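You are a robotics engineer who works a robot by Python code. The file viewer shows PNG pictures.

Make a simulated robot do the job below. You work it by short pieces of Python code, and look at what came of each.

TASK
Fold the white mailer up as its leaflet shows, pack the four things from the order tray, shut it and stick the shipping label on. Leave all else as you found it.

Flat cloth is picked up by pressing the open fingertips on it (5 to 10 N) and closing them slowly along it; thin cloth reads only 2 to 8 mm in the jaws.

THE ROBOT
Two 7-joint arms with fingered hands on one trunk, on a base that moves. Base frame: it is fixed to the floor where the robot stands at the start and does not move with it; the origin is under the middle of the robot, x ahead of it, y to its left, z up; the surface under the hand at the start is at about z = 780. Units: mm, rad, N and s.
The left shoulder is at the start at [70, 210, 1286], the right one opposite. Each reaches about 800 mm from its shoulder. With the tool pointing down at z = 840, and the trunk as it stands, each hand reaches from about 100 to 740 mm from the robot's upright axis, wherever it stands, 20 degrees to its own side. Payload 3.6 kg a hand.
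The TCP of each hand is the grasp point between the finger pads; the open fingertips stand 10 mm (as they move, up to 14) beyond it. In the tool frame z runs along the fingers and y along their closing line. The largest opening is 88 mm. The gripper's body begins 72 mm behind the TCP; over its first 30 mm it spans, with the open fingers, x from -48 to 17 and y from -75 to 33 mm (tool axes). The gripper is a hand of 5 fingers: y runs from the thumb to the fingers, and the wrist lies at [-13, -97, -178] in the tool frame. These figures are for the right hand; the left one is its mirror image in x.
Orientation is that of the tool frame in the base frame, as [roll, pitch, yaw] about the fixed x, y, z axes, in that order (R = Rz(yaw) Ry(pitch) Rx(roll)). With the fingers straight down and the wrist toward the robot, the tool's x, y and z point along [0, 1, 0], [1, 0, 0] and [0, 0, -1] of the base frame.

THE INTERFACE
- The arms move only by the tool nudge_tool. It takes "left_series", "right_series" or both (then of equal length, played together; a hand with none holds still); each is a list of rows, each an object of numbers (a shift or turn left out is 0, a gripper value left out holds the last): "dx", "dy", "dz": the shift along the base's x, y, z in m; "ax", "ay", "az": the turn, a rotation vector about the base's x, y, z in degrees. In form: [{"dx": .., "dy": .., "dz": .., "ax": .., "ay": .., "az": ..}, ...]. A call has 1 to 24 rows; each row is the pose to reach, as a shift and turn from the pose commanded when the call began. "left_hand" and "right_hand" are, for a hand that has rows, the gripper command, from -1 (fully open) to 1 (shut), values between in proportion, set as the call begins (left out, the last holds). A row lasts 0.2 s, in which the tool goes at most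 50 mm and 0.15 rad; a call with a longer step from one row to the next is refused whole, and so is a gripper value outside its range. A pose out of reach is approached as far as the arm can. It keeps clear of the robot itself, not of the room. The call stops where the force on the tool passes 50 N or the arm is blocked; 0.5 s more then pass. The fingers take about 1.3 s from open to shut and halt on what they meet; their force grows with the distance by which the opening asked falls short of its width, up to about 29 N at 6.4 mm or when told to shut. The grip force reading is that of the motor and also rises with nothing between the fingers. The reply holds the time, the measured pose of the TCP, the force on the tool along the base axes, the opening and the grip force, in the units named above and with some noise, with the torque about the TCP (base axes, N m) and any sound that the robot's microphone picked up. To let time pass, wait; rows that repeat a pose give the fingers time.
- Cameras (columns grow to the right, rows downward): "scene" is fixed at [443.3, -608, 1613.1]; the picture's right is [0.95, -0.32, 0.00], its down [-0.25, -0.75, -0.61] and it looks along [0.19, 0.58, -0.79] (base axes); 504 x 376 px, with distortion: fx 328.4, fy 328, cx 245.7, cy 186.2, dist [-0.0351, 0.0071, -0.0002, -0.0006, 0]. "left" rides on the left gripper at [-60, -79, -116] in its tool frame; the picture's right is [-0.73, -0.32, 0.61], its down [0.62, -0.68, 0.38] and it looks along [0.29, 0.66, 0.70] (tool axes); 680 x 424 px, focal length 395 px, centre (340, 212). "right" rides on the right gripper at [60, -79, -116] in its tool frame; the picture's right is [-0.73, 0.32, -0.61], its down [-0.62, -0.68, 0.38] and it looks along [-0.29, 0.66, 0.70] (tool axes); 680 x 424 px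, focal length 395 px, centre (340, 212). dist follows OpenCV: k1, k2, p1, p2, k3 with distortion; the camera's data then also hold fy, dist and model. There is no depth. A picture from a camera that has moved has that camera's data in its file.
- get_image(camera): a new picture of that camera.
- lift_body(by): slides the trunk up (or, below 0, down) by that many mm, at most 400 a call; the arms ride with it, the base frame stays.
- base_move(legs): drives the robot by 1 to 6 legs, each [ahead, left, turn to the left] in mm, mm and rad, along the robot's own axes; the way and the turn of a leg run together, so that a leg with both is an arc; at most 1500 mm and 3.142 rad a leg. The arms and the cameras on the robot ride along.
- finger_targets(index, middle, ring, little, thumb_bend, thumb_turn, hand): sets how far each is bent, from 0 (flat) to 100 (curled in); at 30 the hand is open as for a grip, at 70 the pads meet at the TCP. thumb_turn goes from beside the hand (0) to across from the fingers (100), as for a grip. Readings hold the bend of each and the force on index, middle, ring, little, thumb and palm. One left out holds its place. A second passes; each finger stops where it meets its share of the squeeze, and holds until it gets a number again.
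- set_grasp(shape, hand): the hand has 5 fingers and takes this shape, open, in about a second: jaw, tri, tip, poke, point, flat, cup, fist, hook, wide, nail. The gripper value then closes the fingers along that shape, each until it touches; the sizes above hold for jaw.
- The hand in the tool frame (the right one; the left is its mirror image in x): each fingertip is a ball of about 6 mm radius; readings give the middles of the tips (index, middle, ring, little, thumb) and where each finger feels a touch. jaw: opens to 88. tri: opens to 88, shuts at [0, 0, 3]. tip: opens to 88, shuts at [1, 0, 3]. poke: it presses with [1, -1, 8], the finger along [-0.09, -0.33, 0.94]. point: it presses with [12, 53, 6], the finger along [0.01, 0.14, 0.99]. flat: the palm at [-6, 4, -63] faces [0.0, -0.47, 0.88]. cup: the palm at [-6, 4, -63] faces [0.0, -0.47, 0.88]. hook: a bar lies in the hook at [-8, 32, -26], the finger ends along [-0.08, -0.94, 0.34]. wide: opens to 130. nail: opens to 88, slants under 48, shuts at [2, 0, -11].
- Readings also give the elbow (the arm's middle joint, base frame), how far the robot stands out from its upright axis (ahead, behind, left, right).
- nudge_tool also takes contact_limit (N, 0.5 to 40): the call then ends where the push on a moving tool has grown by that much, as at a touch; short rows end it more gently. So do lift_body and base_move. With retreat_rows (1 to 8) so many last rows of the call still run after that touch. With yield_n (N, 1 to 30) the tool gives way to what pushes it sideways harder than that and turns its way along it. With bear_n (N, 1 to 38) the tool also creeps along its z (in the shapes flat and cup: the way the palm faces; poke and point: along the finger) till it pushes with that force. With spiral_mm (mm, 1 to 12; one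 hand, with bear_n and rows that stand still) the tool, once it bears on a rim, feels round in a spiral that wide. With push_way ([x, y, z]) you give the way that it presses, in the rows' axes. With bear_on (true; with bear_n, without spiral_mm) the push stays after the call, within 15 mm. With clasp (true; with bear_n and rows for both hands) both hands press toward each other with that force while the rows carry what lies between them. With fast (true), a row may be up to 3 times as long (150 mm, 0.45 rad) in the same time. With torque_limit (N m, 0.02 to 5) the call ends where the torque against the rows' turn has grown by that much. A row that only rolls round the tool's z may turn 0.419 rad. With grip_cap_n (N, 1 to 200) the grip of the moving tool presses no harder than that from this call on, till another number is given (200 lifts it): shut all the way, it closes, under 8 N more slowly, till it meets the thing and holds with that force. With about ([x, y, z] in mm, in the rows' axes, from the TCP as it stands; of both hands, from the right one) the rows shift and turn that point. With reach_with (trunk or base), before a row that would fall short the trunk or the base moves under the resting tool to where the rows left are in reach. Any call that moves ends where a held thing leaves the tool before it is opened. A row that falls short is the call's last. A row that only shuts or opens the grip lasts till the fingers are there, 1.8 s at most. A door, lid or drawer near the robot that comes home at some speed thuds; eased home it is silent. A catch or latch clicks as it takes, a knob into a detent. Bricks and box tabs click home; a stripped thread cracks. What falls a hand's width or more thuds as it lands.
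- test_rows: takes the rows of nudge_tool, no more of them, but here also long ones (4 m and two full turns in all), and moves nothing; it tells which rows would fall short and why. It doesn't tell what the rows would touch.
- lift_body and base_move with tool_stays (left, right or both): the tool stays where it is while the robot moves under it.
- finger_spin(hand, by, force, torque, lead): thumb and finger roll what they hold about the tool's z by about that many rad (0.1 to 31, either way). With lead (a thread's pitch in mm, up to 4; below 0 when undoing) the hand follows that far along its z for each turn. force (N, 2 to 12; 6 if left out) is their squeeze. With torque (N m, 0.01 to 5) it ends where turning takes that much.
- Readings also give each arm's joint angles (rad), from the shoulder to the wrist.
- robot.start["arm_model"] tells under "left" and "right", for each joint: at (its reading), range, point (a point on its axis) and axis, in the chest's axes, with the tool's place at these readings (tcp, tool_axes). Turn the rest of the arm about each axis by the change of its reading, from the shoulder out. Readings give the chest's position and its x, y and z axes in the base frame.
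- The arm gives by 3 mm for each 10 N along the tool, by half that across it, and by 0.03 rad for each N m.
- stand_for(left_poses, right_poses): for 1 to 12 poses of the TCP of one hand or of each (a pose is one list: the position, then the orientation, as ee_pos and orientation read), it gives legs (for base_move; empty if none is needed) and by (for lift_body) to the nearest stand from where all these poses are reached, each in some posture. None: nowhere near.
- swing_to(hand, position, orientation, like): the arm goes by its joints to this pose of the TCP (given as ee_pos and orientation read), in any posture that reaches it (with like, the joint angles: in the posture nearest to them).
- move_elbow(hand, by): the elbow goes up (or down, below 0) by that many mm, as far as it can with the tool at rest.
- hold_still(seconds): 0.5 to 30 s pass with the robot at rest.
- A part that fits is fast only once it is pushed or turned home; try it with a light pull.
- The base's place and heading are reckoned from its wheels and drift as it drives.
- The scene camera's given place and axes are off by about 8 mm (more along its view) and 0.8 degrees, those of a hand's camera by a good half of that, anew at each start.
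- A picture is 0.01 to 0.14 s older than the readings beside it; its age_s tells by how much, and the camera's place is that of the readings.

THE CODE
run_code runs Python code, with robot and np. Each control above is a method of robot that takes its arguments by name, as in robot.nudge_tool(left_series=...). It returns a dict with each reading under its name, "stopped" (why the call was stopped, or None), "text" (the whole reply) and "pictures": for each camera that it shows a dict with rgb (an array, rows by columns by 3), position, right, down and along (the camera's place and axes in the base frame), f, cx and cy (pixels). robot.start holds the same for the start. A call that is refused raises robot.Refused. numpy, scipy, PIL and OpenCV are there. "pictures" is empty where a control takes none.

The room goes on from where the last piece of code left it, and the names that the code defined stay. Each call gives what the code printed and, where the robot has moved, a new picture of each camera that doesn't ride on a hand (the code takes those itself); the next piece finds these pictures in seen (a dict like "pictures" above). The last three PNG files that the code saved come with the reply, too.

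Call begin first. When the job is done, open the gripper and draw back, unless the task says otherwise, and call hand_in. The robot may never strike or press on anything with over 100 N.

Request:
begin()

```text
The code runs in /workdir/runs/start0.
clock: 0.0
left_ee_pos: [529.5, 200.9, 948.2]
left_orientation: [-3.141, 0.002, 1.57]
left_wrist_force: [0.9, -0.6, 0.3]
left_ft_torque: [0.0, 0.04, -0.01]
left_grip_width: 87.2
left_grasp_force: 0.0
left_shape: jaw
left_bend: [30.0, 30.0, 30.0, 30.0, 30.0, 97.0]
left_finger forces: [0.1, 0.0, 0.1, 0.1, 0.1, 0.1]
left_fingertips: [[-5.1, 49.1, 2.1], [8.6, 50.0, 3.6], [23.6, 49.8, 0.0], [35.4, 48.5, -16.7], [0.1, -50.1, 2.0]]
left_joint angles: [0.365, 0.552, -0.469, 1.911, 0.333, -1.395, 0.578]
left_elbow: [190.9, 359.1, 1046.9]
right_ee_pos: [473.2, -314.8, 1061.0]
right_orientation: [-3.139, 0.0, 1.57]
right_wrist_force: [-0.2, -0.4, 0.3]
right_ft_torque: [0.0, -0.01, 0.02]
right_grip_width: 88.0
right_grasp_force: 0.0
right_shape: jaw
right_bend: [30.0, 30.0, 30.0, 30.0, 30.0, 97.0]
right_finger forces: [0.1, 0.0, 0.1, 0.0, 0.1, 0.1]
right_fingertips: [[5.3, 49.5, 2.2], [-9.0, 49.2, 2.9], [-22.8, 49.7, 0.3], [-35.9, 48.6, -16.6], [-0.1, -50.2, 1.1]]
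right_joint angles: [-0.541, 2.241, 0.068, 2.178, 0.826, -0.504, 1.536]
right_elbow: [192.9, -449.7, 1436.5]
trunk travel left (down, up): [-822.0, 118.0]
robot x, y, heading: [-1.3, 1.6, -0.001]
stands out: [593.0, 267.0, 435.0, 529.0]
chest position: [1.7, 0.2, 1286.0]
chest axes: [[1.0, 0.0, -0.0023], [0.0, 1.0, 0.0005], [0.0023, -0.0005, 1.0]]
at 0 s; pictures: scene
```

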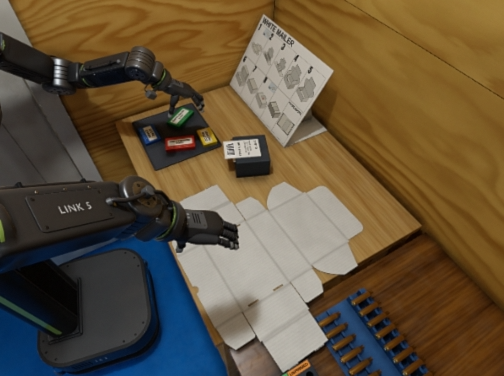

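```python
from PIL import Image
import cv2, json
print(robot.start.keys())
def save(p,name,scale=1):
    im=Image.fromarray(p['rgb'])
    if scale!=1: im=im.resize((int(im.width*scale),int(im.height*scale)),Image.LANCZOS)
    im.save(name)
for c in ['left','right','scene']:
    r=robot.get_image(camera=c)
    p=r['pictures'][c]
    print(c,{k:v for k,v in p.items() if k!='rgb'})
    save(p,c+'.png',3 if c=='scene' else 1.5)
print(robot.start['arm_model'])
print(r.keys())
```

```text
dict_keys(['stopped', 'text', 'clock', 'left_ee_pos', 'left_orientation', 'left_wrist_force', 'left_ft_torque', 'left_grip_width', 'left_grasp_force', 'left_shape', 'left_bend', 'left_finger forces', 'left_fingertips', 'left_joint angles', 'left_elbow', 'right_ee_pos', 'right_orientation', 'right_wrist_force', 'right_ft_torque', 'right_grip_width', 'right_grasp_force', 'right_shape', 'right_bend', 'right_finger forces', 'right_fingertips', 'right_joint angles', 'right_elbow', 'trunk travel left (down, up)', 'robot x, y, heading', 'stands out', 'chest position', 'chest axes', 'pictures', 'arm_model'])
left {'position': array([ 450.1,  140.7, 1065.6]), 'right': array([-0.324 , -0.726 , -0.6066]), 'down': array([-0.6812,  0.6239, -0.3828]), 'along': array([ 0.6564,  0.2892, -0.6968]), 'f': 394.9, 'cx': 340.0, 'cy': 212.0, 'age_s': 0.018}
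right {'position': array([ 394.5, -254.5, 1178.3]), 'right': array([ 0.3226, -0.7266,  0.6065]), 'down': array([-0.6826, -0.6226, -0.3827]), 'along': array([ 0.6557, -0.2906, -0.6968]), 'f': 394.9, 'cx': 340.0, 'cy': 212.0, 'age_s': 0.039}
scene {'position': array([ 443.3, -608. , 1613.1]), 'right': array([ 0.9482, -0.3178,  0.    ]), 'down': array([-0.2525, -0.7532, -0.6075]), 'along': array([ 0.1931,  0.576 , -0.7944]), 'f': 328.4, 'cx': 245.7, 'cy': 186.2, 'fy': 328.0, 'dist': array([-0.0351,  0.0071, -0.0002, -0.0006,  0.    ]), 'model': 'radial', 'age_s': 0.08}
{'left': {'at': [0.36408, 0.55152, -0.46897, 1.91096, 0.33406, -1.39365, 0.57823], 'range': [[-1.15192, 2.96706], [-0.40143, 2.56563], [-2.56563, 2.56563], [0.03491, 2.51327], [-2.86234, 2.86234], [-1.41372, 1.41372], [-3.00197, 3.00197]], 'point': [[67.0, 143.0, 0.2], [67.0, 210.9, 0.2], [95.1, 259.1, -73.0], [187.3, 360.3, -240.9], [275.7, 320.9, -228.4], [426.9, 214.4, -157.5], [460.1, 214.4, -201.3]], 'axis': [[0.0, -1.0, 0.0005], [0.9337, 0.0002, 0.3582], [-0.3051, -0.5236, 0.7955], [-0.2546, -0.76, -0.598], [-0.7633, 0.5376, -0.3583], [-0.4352, -0.8377, -0.3299], [-0.6045, 0.0003, 0.7966]], 'slides': [False, False, False, False, False, False, False], 'tcp': [524.4, 201.7, -335.0], 'tool_axes': [[-0.0003, 1.0, -0.0006], [1.0, 0.0003, 0.0034], [0.0034, -0.0006, -1.0]]}, 'right': {'at': [-0.54175, 2.24083, 0.06789, 2.17869, 0.82537, -0.5037, 1.53606], 'range': [[-1.15192, 2.96706], [-0.40143, 2.56563], [-2.56563, 2.56563], [0.03491, 2.51327], [-2.86234, 2.86234], [-1.41372, 1.41372], [-3.00197, 3.00197]], 'point': [[67.0, -141.8, 0.4], [67.0, -209.7, 0.4], [96.4, -281.8, 49.5], [190.6, -448.8, 150.4], [263.5, -422.0, 91.3], [371.0, -326.5, -44.9], [404.2, -326.5, -88.7]], 'axis': [[0.0, -1.0, 0.0005], [-0.858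, 0.0002, 0.5136], [0.3189, -0.7836, 0.5332], [0.3435, 0.6199, 0.7055], [0.5429, 0.4819, -0.6877], [0.7961, -0.0345, 0.6042], [0.6046, -0.0006, -0.7966]], 'slides': [False, False, False, False, False, False, False], 'tcp': [468.5, -314.0, -222.4], 'tool_axes': [[0.0002, 1.0, -0.0005], [1.0, -0.0002, 0.0035], [0.0035, -0.0005, -1.0]]}}
dict_keys(['stopped', 'text', 'taken', 'pictures'])
at 0 s; pictures: left.png, right.png, scene.png
```

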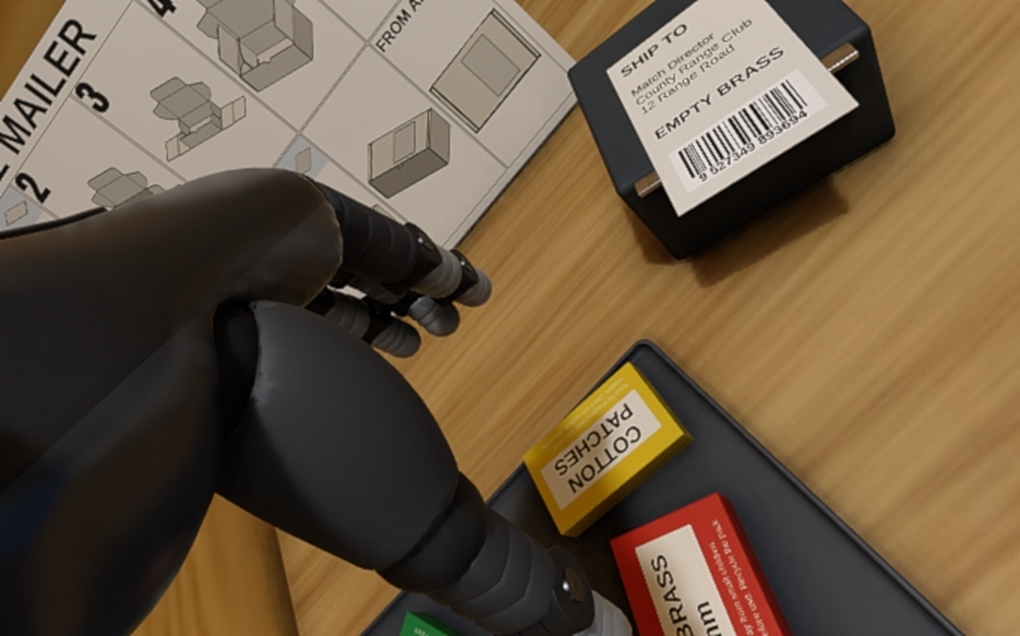

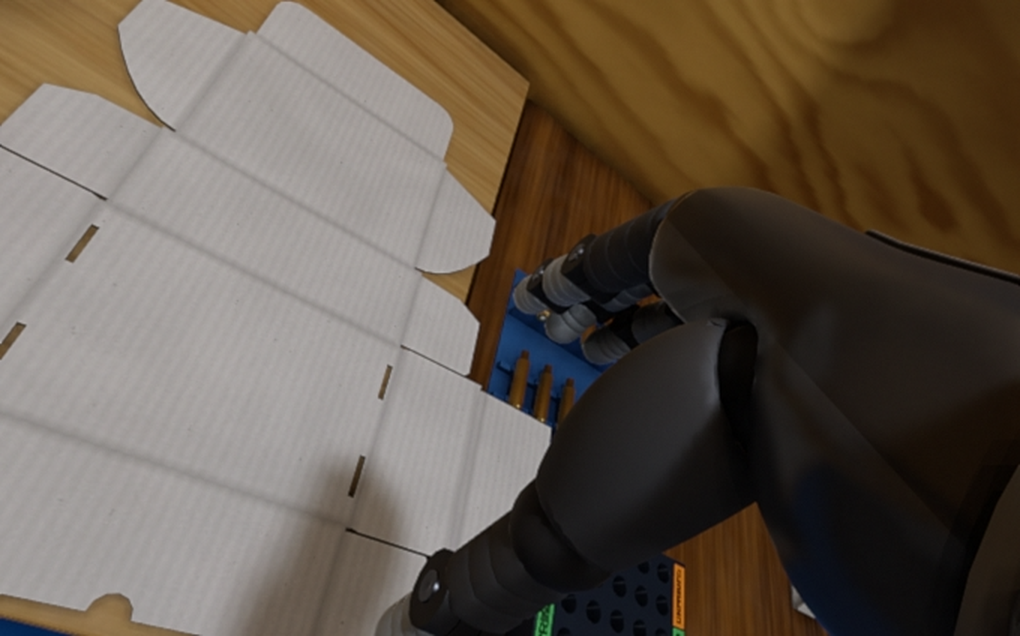

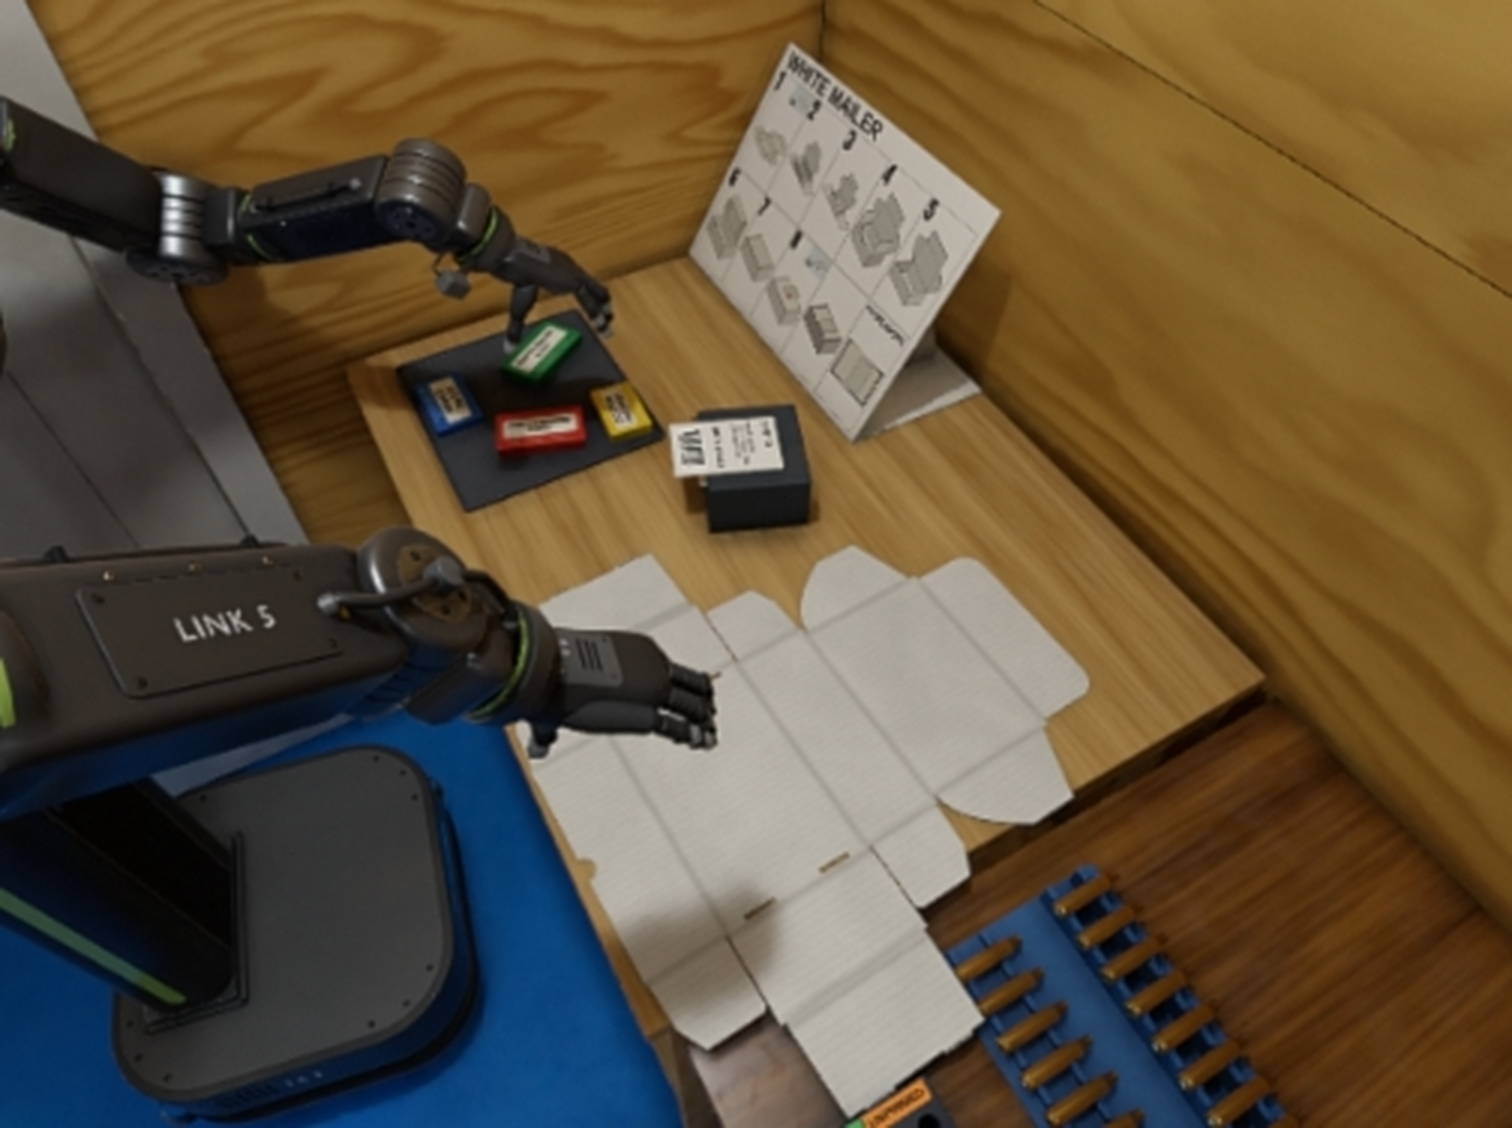

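```python
from scipy.spatial.transform import Rotation as Rot, Slerp
np.set_printoptions(precision=1,suppress=True,linewidth=160)
S={'r':robot.start}
def upd(r):
    if 'left_ee_pos' in r: S['r']=r
    return r
def pose(h,r=None):
    r=r or S['r']
    return np.array(r[h+'_ee_pos'],float), Rot.from_euler('xyz',r[h+'_orientation']).as_matrix()
def ray(p,uv):
    u,v=uv
    if 'dist' in p:
        K=np.array([[p['f'],0,p['cx']],[0,p.get('fy',p['f']),p['cy']],[0,0,1]])
        x,y=cv2.undistortPoints(np.array([[[u,v]]],float),K,np.array(p['dist']))[0,0]
    else:
        x=(u-p['cx'])/p['f']; y=(v-p['cy'])/p['f']
    d=np.array(p['along'])+x*np.array(p['right'])+y*np.array(p['down'])
    return np.array(p['position'],float),d/np.linalg.norm(d)
def bp(p,uv,z,sc=1):
    o,d=ray(p,((uv[0]+.5)/sc-.5,(uv[1]+.5)/sc-.5)); return o+d*(z-o[2])/d[2]
def proj(p,X):
    X=np.atleast_2d(np.array(X,float))-p['position']
    c=np.stack([X@p['right'],X@p['down'],X@p['along']],1)
    x=c[:,0]/c[:,2]; y=c[:,1]/c[:,2]
    if 'dist' in p:
        k1,k2,p1,p2,k3=p['dist']; r2=x*x+y*y; f=1+k1*r2+k2*r2*r2+k3*r2**3
        x,y=x*f+2*p1*x*y+p2*(r2+2*x*x), y*f+p1*(r2+2*y*y)+2*p2*x*y
    return np.stack([p['cx']+p['f']*x,p['cy']+p.get('fy',p['f'])*y],1)
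def tri(obs):
    A=np.zeros((3,3));b=np.zeros(3)
    rs=[ray(p,uv) for p,uv in obs]
    for o,d in rs:
        M=np.eye(3)-np.outer(d,d);A+=M;b+=M@o
    X=np.linalg.solve(A,b)
    return X,[round(float(np.linalg.norm(np.cross(X-o,d))),1) for o,d in rs]
def pic(c): return robot.get_image(camera=c)['pictures'][c]
P0={c:pic(c) for c in ['left','right','scene']}
sc=P0['scene']
for n,uv in dict(leafL=(690,255),leafR=(857,440),tabFR=(1265,680),tabNL=(347,368),tabNR=(660,1035),
   baseNR=(733,937),baseFR=(872,847),baseFL=(735,658),lidR=(938,800),lidL=(805,628),lidFR=(1045,720),lidFL=(917,578),tuck=(1088,690),tuckL=(965,558),frontR=(640,985),notch=(585,868),sideR1=(922,910),sideR2=(982,1020),sideR3=(848,1115),sideR4=(770,1005),tray1=(468,510),tray2=(662,440),tray3=(580,310),tray4=(400,365),disp1=(708,530),disp2=(810,520)).items():
    print(n,bp(sc,uv,780,3))
for n,uv in dict(baseNR=(347,530),baseFR=(402,346),baseFL=(105,198),lidR=(418,270),lidL=(172,130),lidFR=(445,165),lidFL=(252,33),tabFR=(528,85)).items():
    print(n,bp(P0['right'],uv,780,1.5))
```

```text
leafL [752.9 527.2 780. ]
leafR [834.6 119.6 780. ]
tabFR [1089.7 -310.1  780. ]
tabNL [275.5 441.  780. ]
tabNR [ 439.  -428.9  780. ]
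baseNR [ 516.9 -375.4  780. ]
baseFR [ 656.2 -340.9  780. ]
baseFL [ 603.9 -119.3  780. ]
lidR [ 729.7 -319.7  780. ]
lidL [ 682.2 -108.1  780. ]
lidFR [ 861.4 -278.9  780. ]
lidFL [816.3 -86.8 780. ]
tuck [ 917.4 -263.4  780. ]
tuckL [876.3 -78.9 780. ]
frontR [ 434.  -387.7  780. ]
notch [ 414.3 -279.6  780. ]
sideR1 [ 674.4 -405.1  780. ]
sideR2 [ 682.9 -499.8  780. ]
sideR3 [ 557.3 -527.7  780. ]
sideR4 [ 528.1 -435.3  780. ]
tray1 [383.7 157.1 780. ]
tray2 [617.4 192.3 780. ]
tray3 [579.7 457.9 780. ]
tray4 [339.9 424.9 780. ]
disp1 [627.6  45.  780. ]
disp2 [738.1  22.9 780. ]
baseNR [ 523. -379.  780.]
baseFR [ 667.  -344.7  780. ]
baseFL [ 615.4 -126.3  780. ]
lidR [ 740.9 -320.9  780. ]
lidL [ 692.1 -115.2  780. ]
lidFR [ 872.  -284.2  780. ]
lidFL [827.1 -87.4 780. ]
tabFR [1099.3 -305.2  780. ]
at 0 s; pictures: none, as the robot has not moved
```

```python
def Rv(v): return Rot.from_rotvec(np.radians(v)).as_matrix()
def Rz(a): return Rv([0,0,a])
def Ry(a): return Rv([0,a,0])
def Rx(a): return Rv([a,0,0])
def unit(v): v=np.array(v,float); return v/np.linalg.norm(v)
RD=np.array([[0,1,0],[1,0,0],[0,0,-1.]]).T
def ortho(M):
    U,_,V=np.linalg.svd(M); return U@V
CAM={}
for h in ['left','right']:
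    p=P0[h]; t,R=pose(h,robot.start)
    Rc=ortho(np.stack([p['right'],p['down'],p['along']],1))
    CAM[h]=(R.T@(p['position']-t),R.T@Rc)
    print(CAM[h][0],np.round(CAM[h][1],3).tolist())
def look(h,cpos,tgt,up=(0,0,1),px=None):
    a=unit(np.array(tgt,float)-cpos); r=unit(np.cross(a,up)); d=np.cross(a,r)
    Rc=np.stack([r,d,a],1)
    if px is not None:
        v=unit([(px[0]-340)/395,(px[1]-212)/395,1])
        ax=np.cross(v,[0,0,1.]); s=np.linalg.norm(ax)
        if s>1e-6: Rc=Rc@Rot.from_rotvec(ax/s*np.arcsin(s)).as_matrix()
    R=Rc@CAM[h][1].T
    return np.array(cpos,float)-R@CAM[h][0],R
CMD={h:pose(h) for h in ['left','right']}
def row(p0,R0,p,R):
    d=(p-p0)/1000; a=np.degrees(Rot.from_matrix(R@R0.T).as_rotvec())
    return dict(dx=float(d[0]),dy=float(d[1]),dz=float(d[2]),ax=float(a[0]),ay=float(a[1]),az=float(a[2]))
def interp(a,b,s):
    return a[0]+(b[0]-a[0])*s, Rot.from_rotvec(Rot.from_matrix(b[1]@a[1].T).as_rotvec()*s).as_matrix()@a[1]
def nsteps(a,b,step,ang):
    return max(1,int(np.ceil(np.linalg.norm(b[0]-a[0])/step)),int(np.ceil(Rot.from_matrix(b[1]@a[1].T).magnitude()/ang)))
def rep(hs=('left','right')):
    r=S['r']
    for h in hs:
        p,R=pose(h); e=np.degrees(Rot.from_matrix(R@CMD[h][1].T).magnitude())
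        print(f"{h}: pos {p} err {p-CMD[h][0]} {e:.1f}deg F {r[h+'_wrist_force']} w {r[h+'_grip_width']} g {r[h+'_grasp_force']} ff {r[h+'_finger forces']}")
def extra(r):
    keys=tuple(k+':' for k in r.keys())
    L=[l for l in r['text'].split('\n') if not l.startswith(keys)]
    return ' | '.join(L)
def play(paths,quiet=False,**kw):
    # paths: {hand:[(p,R),...]} dense rows of equal length
    hs=list(paths); n=len(paths[hs[0]]); i=0
    while i<n:
        j=min(n,i+24)
        args={h+'_series':[row(*CMD[h],*q) for q in paths[h][i:j]] for h in hs}
        r=upd(robot.nudge_tool(**args,**kw))
        ex=extra(r)
        if ex.strip() and (not quiet or r['stopped']): print('  >>',ex)
        if r['stopped']:
            print('STOPPED:',r['stopped'])
            for h in hs: CMD[h]=pose(h)
            break
        for h in hs: CMD[h]=(paths[h][j-1][0].copy(),paths[h][j-1][1].copy())
        if any(k in kw for k in ('bear_n','yield_n')):
            for h in hs: CMD[h]=pose(h)
        i=j
    return r
def dense(h,wps,step=40,ang=0.12,start=None):
    a=start or CMD[h]; out=[]
    for b in wps:
        b=(np.array(b[0],float) if b[0] is not None else a[0], b[1] if b[1] is not None else a[1])
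        n=nsteps(a,b,step,ang)
        out+= [interp(a,b,(k+1)/n) for k in range(n)]; a=b
    return out
def go(h,p=None,R=None,step=40,ang=0.12,grip=None,hold=0,**kw):
    if grip is not None: kw[h+'_hand']=grip
    d=dense(h,[(p,R)],step,ang); d+= [d[-1]]*hold
    r=play({h:d},**kw); rep([h]); return r
def test(h,wps):
    rows=[row(*CMD[h],np.array(p,float),R) for p,R in wps]
    r=robot.test_rows(**{h+'_series':rows}); print(r['text']); return r
p,R=look('left',np.array([540,270,1040.]),[840,330,920],px=(450,150))
print(p,R)
test('left',[(p,R)])
```

```text
[ -60.5  -79.4 -117.2] [[-0.725, 0.624, 0.291], [-0.323, -0.682, 0.657], [0.608, 0.382, 0.696]]
[  60.2  -79.1 -117.1] [[-0.726, -0.623, -0.29], [0.322, -0.681, 0.658], [-0.607, 0.384, 0.695]]
[642.5 329.1 941.5] [[-0.4  0.7  0.6]
 [ 0.7  0.6 -0.3]
 [-0.6  0.3 -0.7]]
every row is in reach
left fingertips at the last pose, as now bent (base frame): [[678.0, 357.0, 959.0], [674.0, 367.0, 951.0], [667.0, 378.0, 944.0], [650.0, 391.0, 948.0], [607.0, 297.0, 927.0]]
at 0 s; pictures: scene
```

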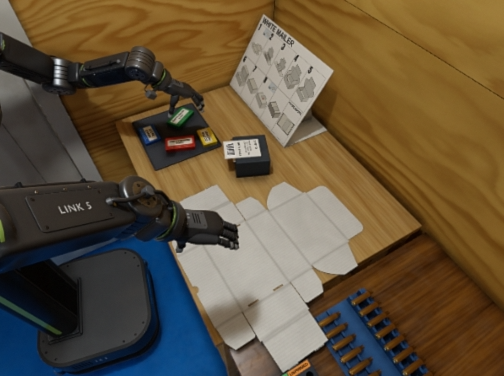

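```python
upd(robot.set_grasp(shape='fist',hand='left'))
go('left',p,R)
L1=pic('left'); save(L1,'a.png',2)
```

```text
>> the left forearm leant on something, up to 39 N
left: pos [637.8 331.3 944.5] err [-4.7  2.2  3. ] 0.3deg F [-0.4, 0.2, -0.3] w 0.1 g 0.0 ff [0.0, 0.0, 0.0, 0.1, 0.1, 0.0]
at 5 s; pictures: scene, a.png
```

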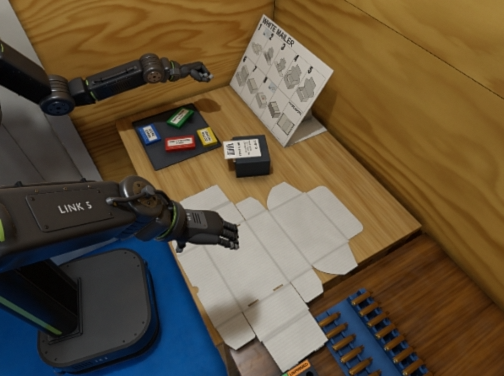

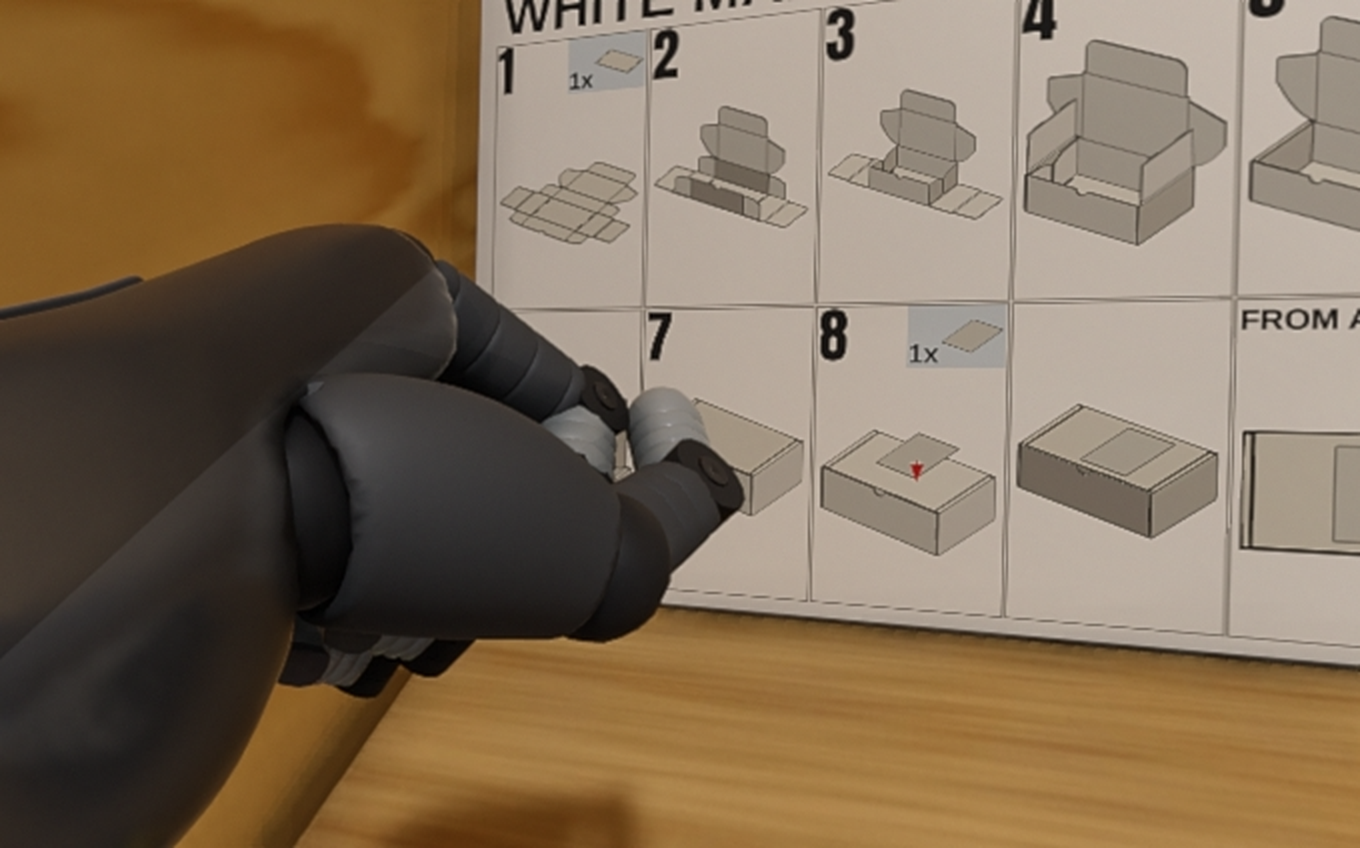

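```python
print(S['r']['text'])
save(seen['scene'],'s.png',3)
print(proj(seen['scene'],S['r']['left_elbow'])*3)
```

```text
clock: 4.8
left_ee_pos: [637.8, 331.3, 944.5]
left_orientation: [2.748, 0.638, 2.074]
left_wrist_force: [-0.4, 0.2, -0.3]
left_ft_torque: [0.03, 0.0, 0.0]
left_grip_width: 0.1
left_grasp_force: 0.0
left_shape: fist
left_bend: [100.0, 100.0, 100.0, 99.0, 86.0, 85.0]
left_finger forces: [0.0, 0.0, 0.0, 0.1, 0.1, 0.0]
left_fingertips: [[-3.5, -4.2, -49.7], [8.3, -5.2, -48.1], [20.7, -7.5, -51.3], [30.7, -8.2, -55.5], [-17.7, 15.3, -16.0]]
left_joint angles: [0.236, 0.356, -0.01, 1.515, 0.103, -0.618, 0.981]
left_elbow: [166.5, 315.8, 1014.6]
right_ee_pos: [473.4, -314.8, 1061.4]
right_orientation: [-3.139, 0.0, 1.57]
right_wrist_force: [-0.1, 0.3, 0.2]
right_ft_torque: [0.01, 0.0, -0.05]
right_grip_width: 88.0
right_grasp_force: 0.0
right_shape: jaw
right_bend: [30.0, 30.0, 30.0, 30.0, 30.0, 97.0]
right_finger forces: [0.0, 0.0, 0.1, 0.1, 0.1, 0.0]
right_fingertips: [[5.3, 49.5, 2.2], [-9.0, 49.2, 2.9], [-22.8, 49.7, 0.3], [-35.9, 48.6, -16.6], [-0.1, -50.2, 1.1]]
right_joint angles: [-0.541, 2.243, 0.066, 2.176, 0.829, -0.501, 1.534]
right_elbow: [193.3, -448.5, 1439.5]
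left joints allow a turn about the tool's z of: [2.269, -2.793]
the left forearm leant on something, up to 39 N
trunk travel left (down, up): [-822.0, 118.0]
robot x, y, heading: [-1.3, 1.6, -0.001]
stands out: [656.0, 267.0, 402.0, 528.0]
chest position: [1.6, 0.4, 1286.0]
chest axes: [[1.0, 0.0, -0.0022], [0.0, 1.0, 0.0003], [0.0022, -0.0003, 1.0]]
[[169.9 291.4]]
at 5 s; pictures: s.png
```

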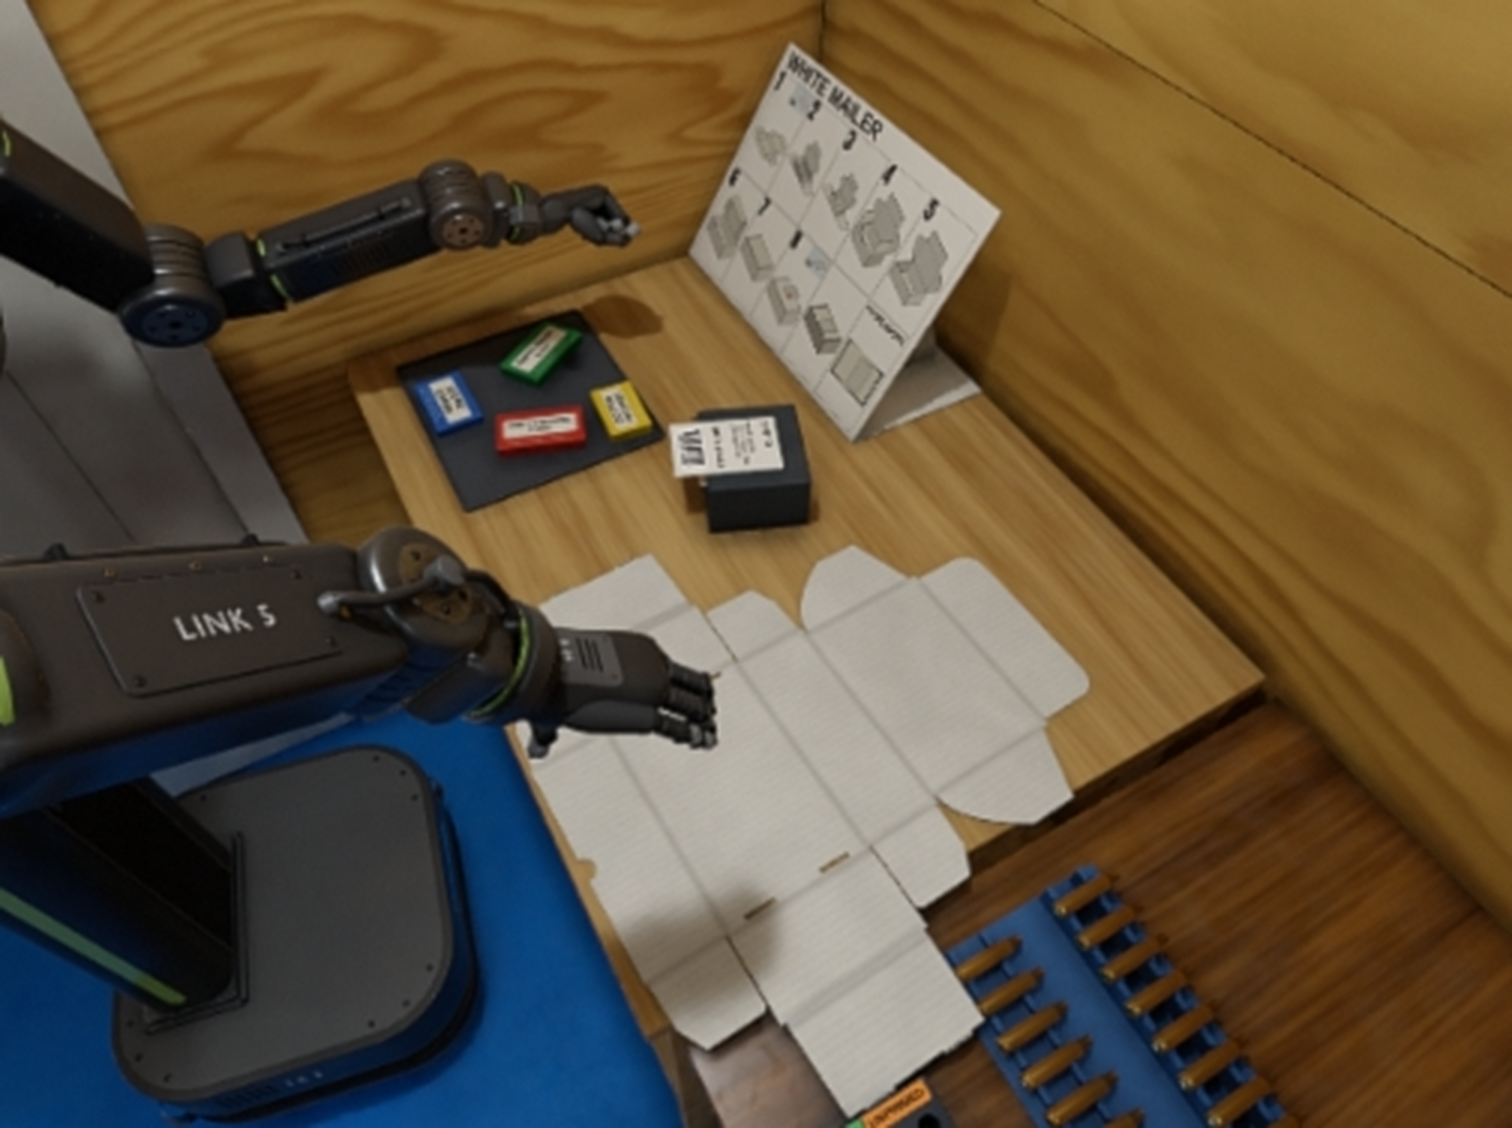

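```python
def wall():
    e=np.array(S['r']['left_elbow']); return e, round(float(e[:2]@np.array([-0.182,0.983])),0)
print(wall())
p,R=look('left',np.array([570,200,1070.]),[850,240,930],px=(470,170))
mid=interp(CMD['left'],(p,R),0.5)
go('left',*mid); print(wall())
go('left',p,R); print(wall())
L2=pic('left'); save(L2,'a.png',2)
```

```text
(array([ 166.5,  315.8, 1014.6]), 280.0)
left: pos [652.9 296.7 957.7] err [-3.1  2.4  2.7] 0.1deg F [-0.2, -1.0, -0.6] w 0.1 g 0.0 ff [0.0, 0.0, 0.1, 0.0, 0.0, 0.0]
(array([ 180.1,  297.4, 1012.5]), 260.0)
left: pos [665.8 261.6 973. ] err [-3.6  2.   4.4] 0.3deg F [-0.5, 0.2, 0.3] w 0.1 g 0.0 ff [0.1, 0.0, 0.1, 0.1, 0.1, 0.0]
(array([ 204.1,  280.3, 1015. ]), 238.0)
at 7 s; pictures: scene, a.png
```

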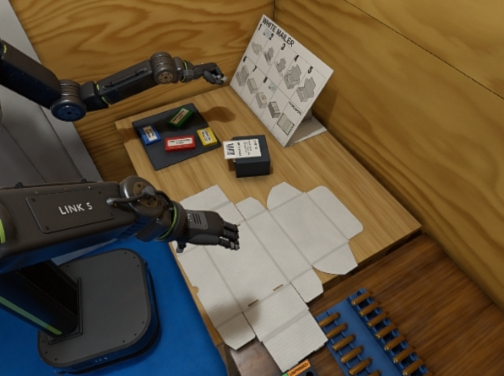

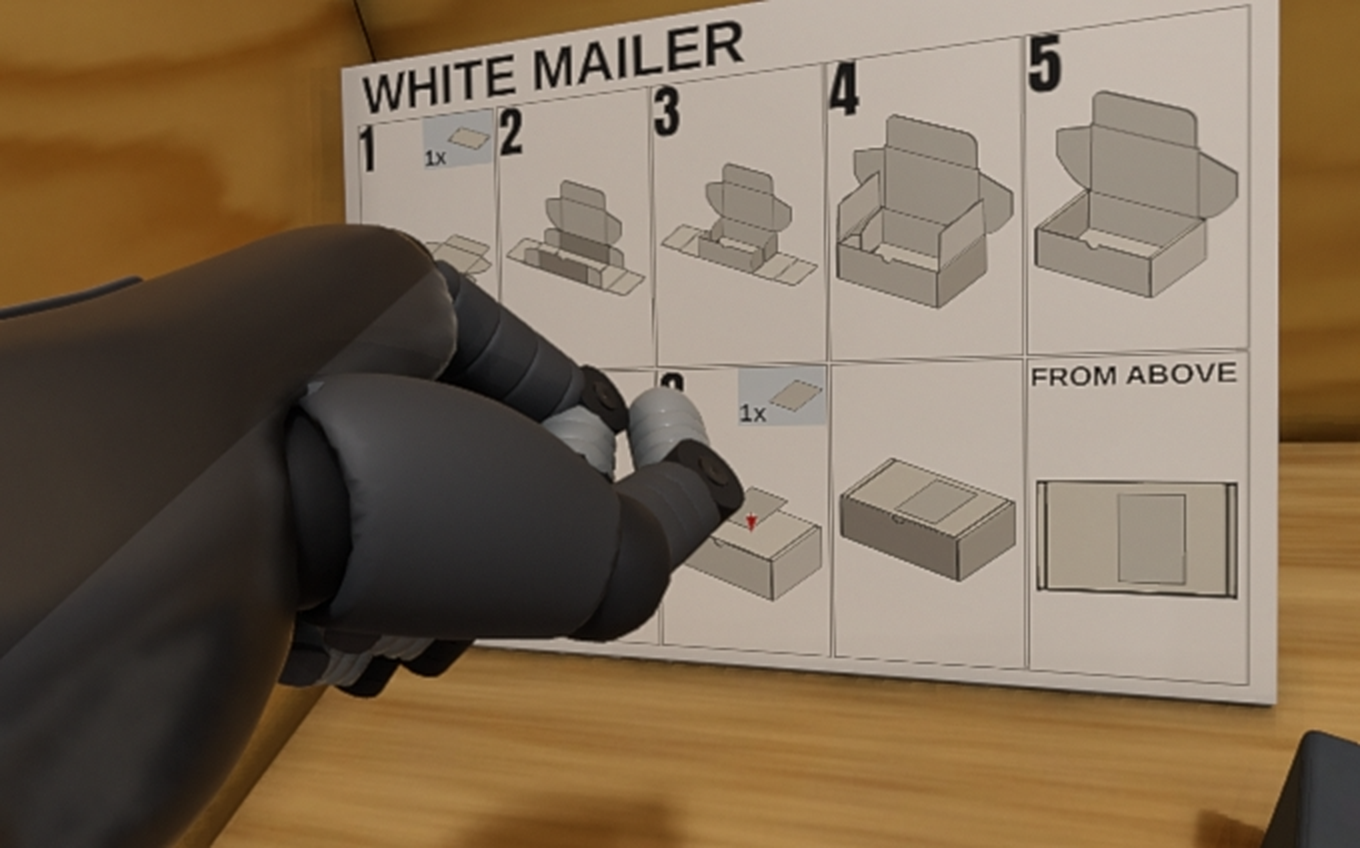

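```python
p,R=look('left',np.array([570,270,1010.]),[780,450,860],px=(470,150))
print(p)
mid=interp(CMD['left'],(p,R),0.5)
go('left',*mid); print(wall())
go('left',p,R); print(wall())
L3=pic('left'); save(L3,'a.png',2)
```

```text
[615.3 367.3 899.6]
left: pos [638.6 315.7 935.2] err [-3.7  2.2  1.1] 0.1deg F [-0.7, 0.7, 1.1] w 0.1 g 0.1 ff [0.0, 0.0, 0.0, 0.0, 0.0, 0.0]
(array([ 179.6,  273.5, 1004.2]), 236.0)
left: pos [612.5 367.6 903. ] err [-2.8  0.3  3.4] 0.2deg F [-0.3, 0.2, 0.1] w 0.1 g 0.1 ff [0.0, 0.1, 0.0, 0.0, 0.0, 0.1]
(array([ 177.4,  275.2, 1004.5]), 238.0)
at 9 s; pictures: scene, a.png
```

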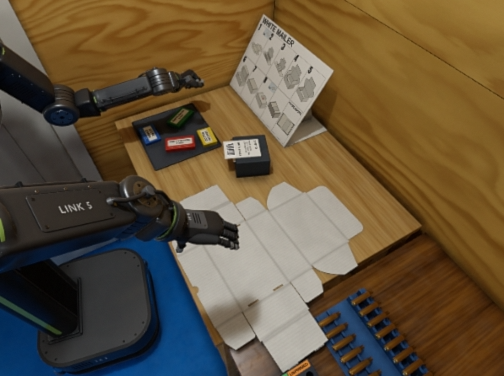

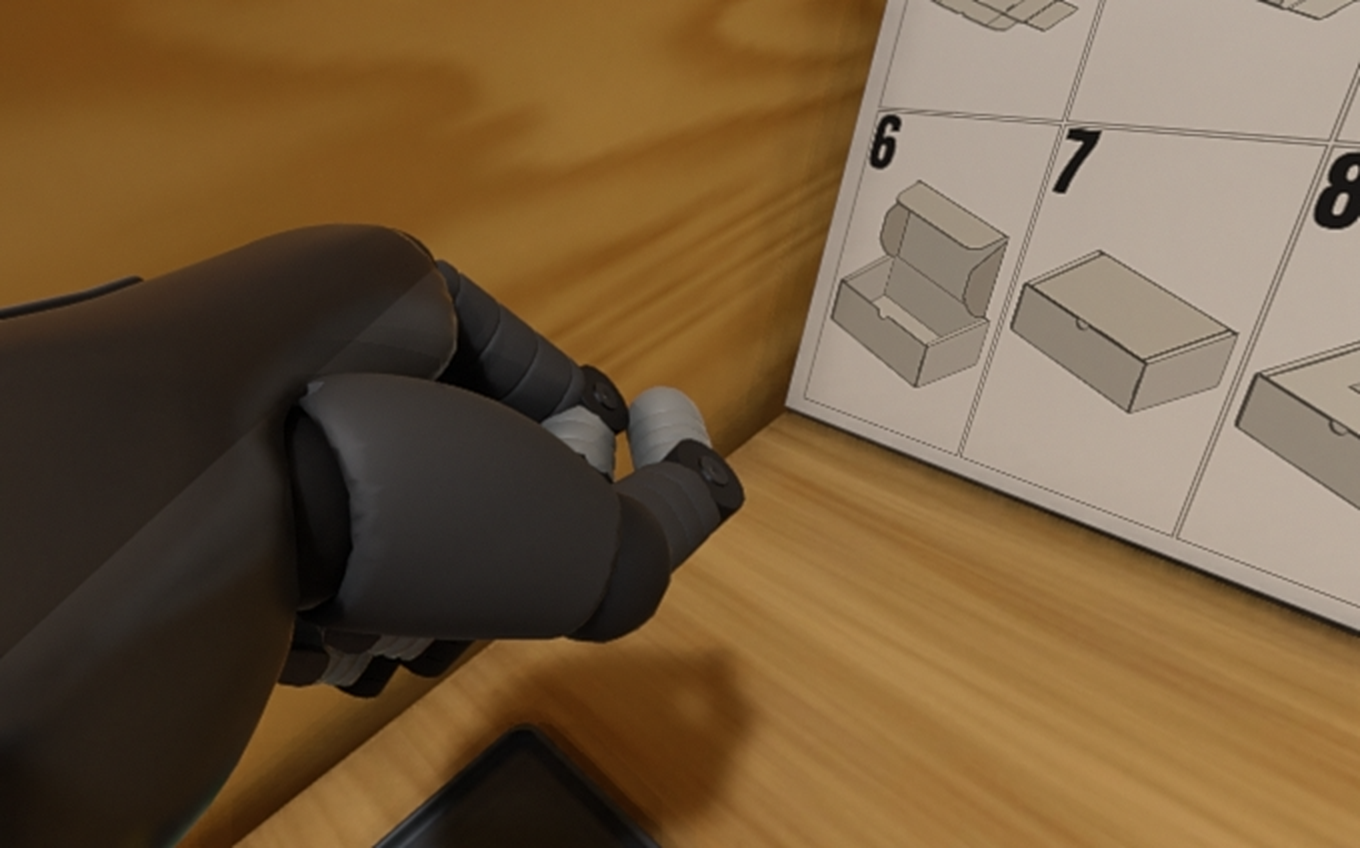

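```python
go('left',np.array([520,200,1000.]),CMD['left'][1]); print(wall())
upd(robot.set_grasp(shape='fist',hand='right'))
go('right',np.array([400,-380,1080.]),Rz(-50)@RD); print(S['r']['right_elbow'])
a=pic('right'); save(a,'a.png',1.5)
```

```text
left: pos [ 519.7  198.7 1000. ] err [-0.3 -1.3  0. ] 0.2deg F [-0.1, -0.2, 0.4] w 0.1 g 0.0 ff [0.1, 0.0, 0.0, 0.0, 0.1, 0.1]
(array([119. , 167.7, 986.4]), 143.0)
right: pos [ 400.1 -381.4 1082.6] err [ 0.1 -1.4  2.6] 0.2deg F [-0.5, 0.2, 0.1] w 0.1 g 0.0 ff [0.1, 0.0, 0.0, 0.1, 0.0, 0.1]
[148.4, -468.8, 1437.4]
at 15 s; pictures: scene, a.png
```

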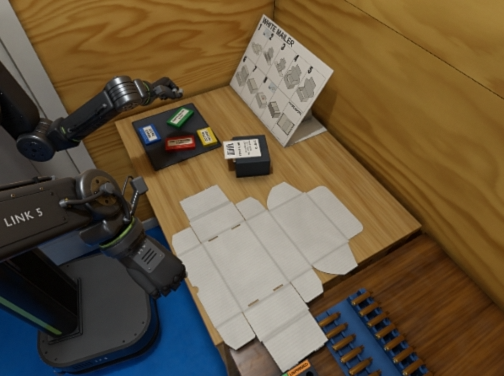

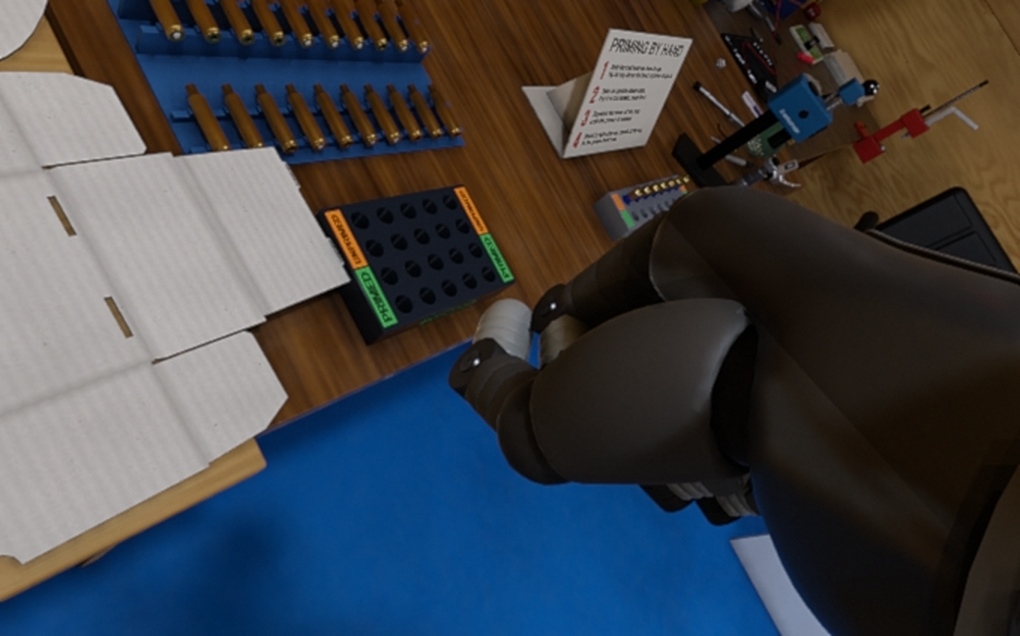

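```python
R1=a
go('right',np.array([330,-450,1080.]),Rz(-100)@RD); print(S['r']['right_elbow'])
R2=pic('right'); save(R2,'a.png',1.5)
save(pic('scene'),'s.png',3)
print(bp(R1,(730,540),0,1.5),bp(R1,(730,540),400,1.5))
```

```text
right: pos [ 329.7 -450.5 1079.9] err [-0.3 -0.5 -0.1] 0.3deg F [0.1, 0.0, -0.3] w 0.1 g 0.0 ff [0.0, 0.0, 0.1, 0.1, 0.0, 0.0]
[154.7, -442.5, 1472.9]
[ -134.6 -2063.2     0. ] [   42.2 -1468.3   400. ]
at 17 s; pictures: scene, a.png, s.png
```

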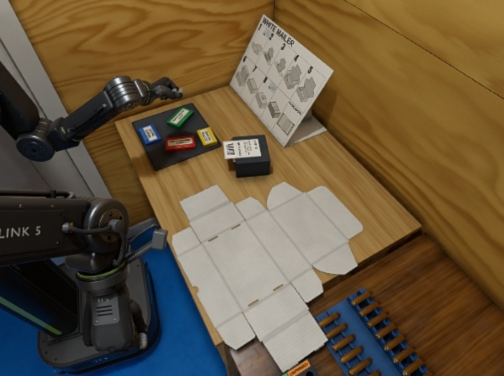

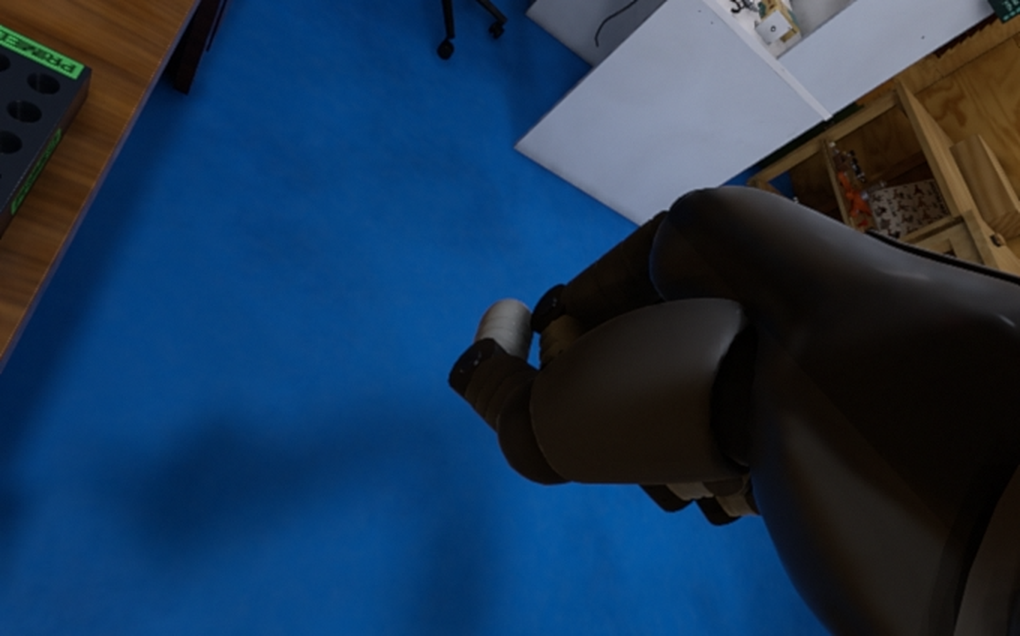

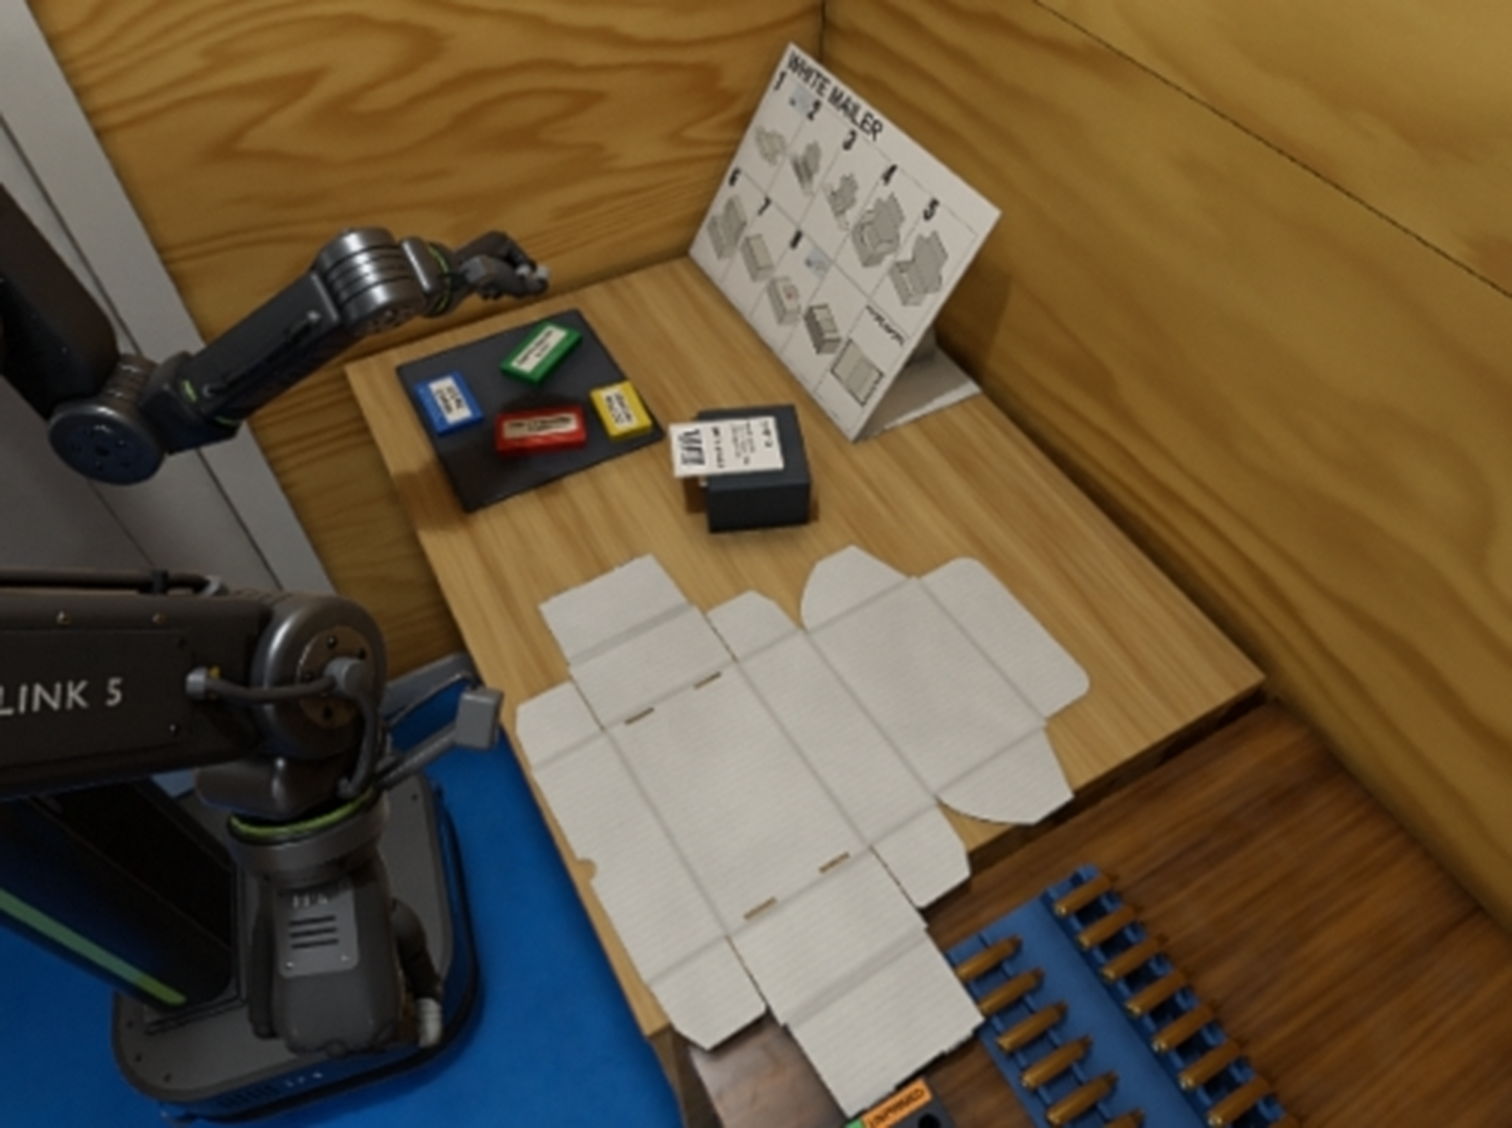

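```python
go('right',np.array([450,-330,1050.]),Rz(20)@RD)
V=[]
for cp,tg,up in [([520,-260,1130],[600,-260,780],(1,0.6,0)),([640,-200,1100],[740,-200,780],(1,0.6,0))]:
    p,R=look('right',np.array(cp,float),tg,up=up,px=(250,170))
    print(p,R); test('right',[(p,R)])
```

```text
right: pos [ 452.1 -331.6 1050.5] err [ 2.1 -1.6  0.5] 0.1deg F [0.1, -0.9, 0.2] w 0.1 g 0.0 ff [0.0, 0.1, 0.0, 0.0, 0.1, 0.0]
[ 531.3 -309.6  985.1] [[ 0.1  0.9 -0.4]
 [ 1.  -0.1  0.1]
 [ 0.1 -0.5 -0.9]]
every row is in reach
right fingertips at the last pose, as now bent (base frame): [[548.0, -312.0, 1031.0], [545.0, -323.0, 1031.0], [544.0, -337.0, 1035.0], [544.0, -347.0, 1037.0], [553.0, -297.0, 995.0]]
[ 663.  -249.8  956.6] [[ 0.1  0.9 -0.4]
 [ 1.  -0.1  0.1]
 [ 0.1 -0.4 -0.9]]
right hand would fall short: row 1 (row 1: joint 1, 2 at its end (1 is at the shoulder); short by 83.0 mm and 0.192 rad; another posture of the arm reaches the last pose; with reach_with the robot looks for a place from which the rows are in reach)
right fingertips at the last pose, as now bent (base frame): [[676.0, -252.0, 1004.0], [673.0, -263.0, 1003.0], [672.0, -277.0, 1007.0], [672.0, -287.0, 1009.0], [684.0, -237.0, 968.0]]
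at 21 s; pictures: scene
```

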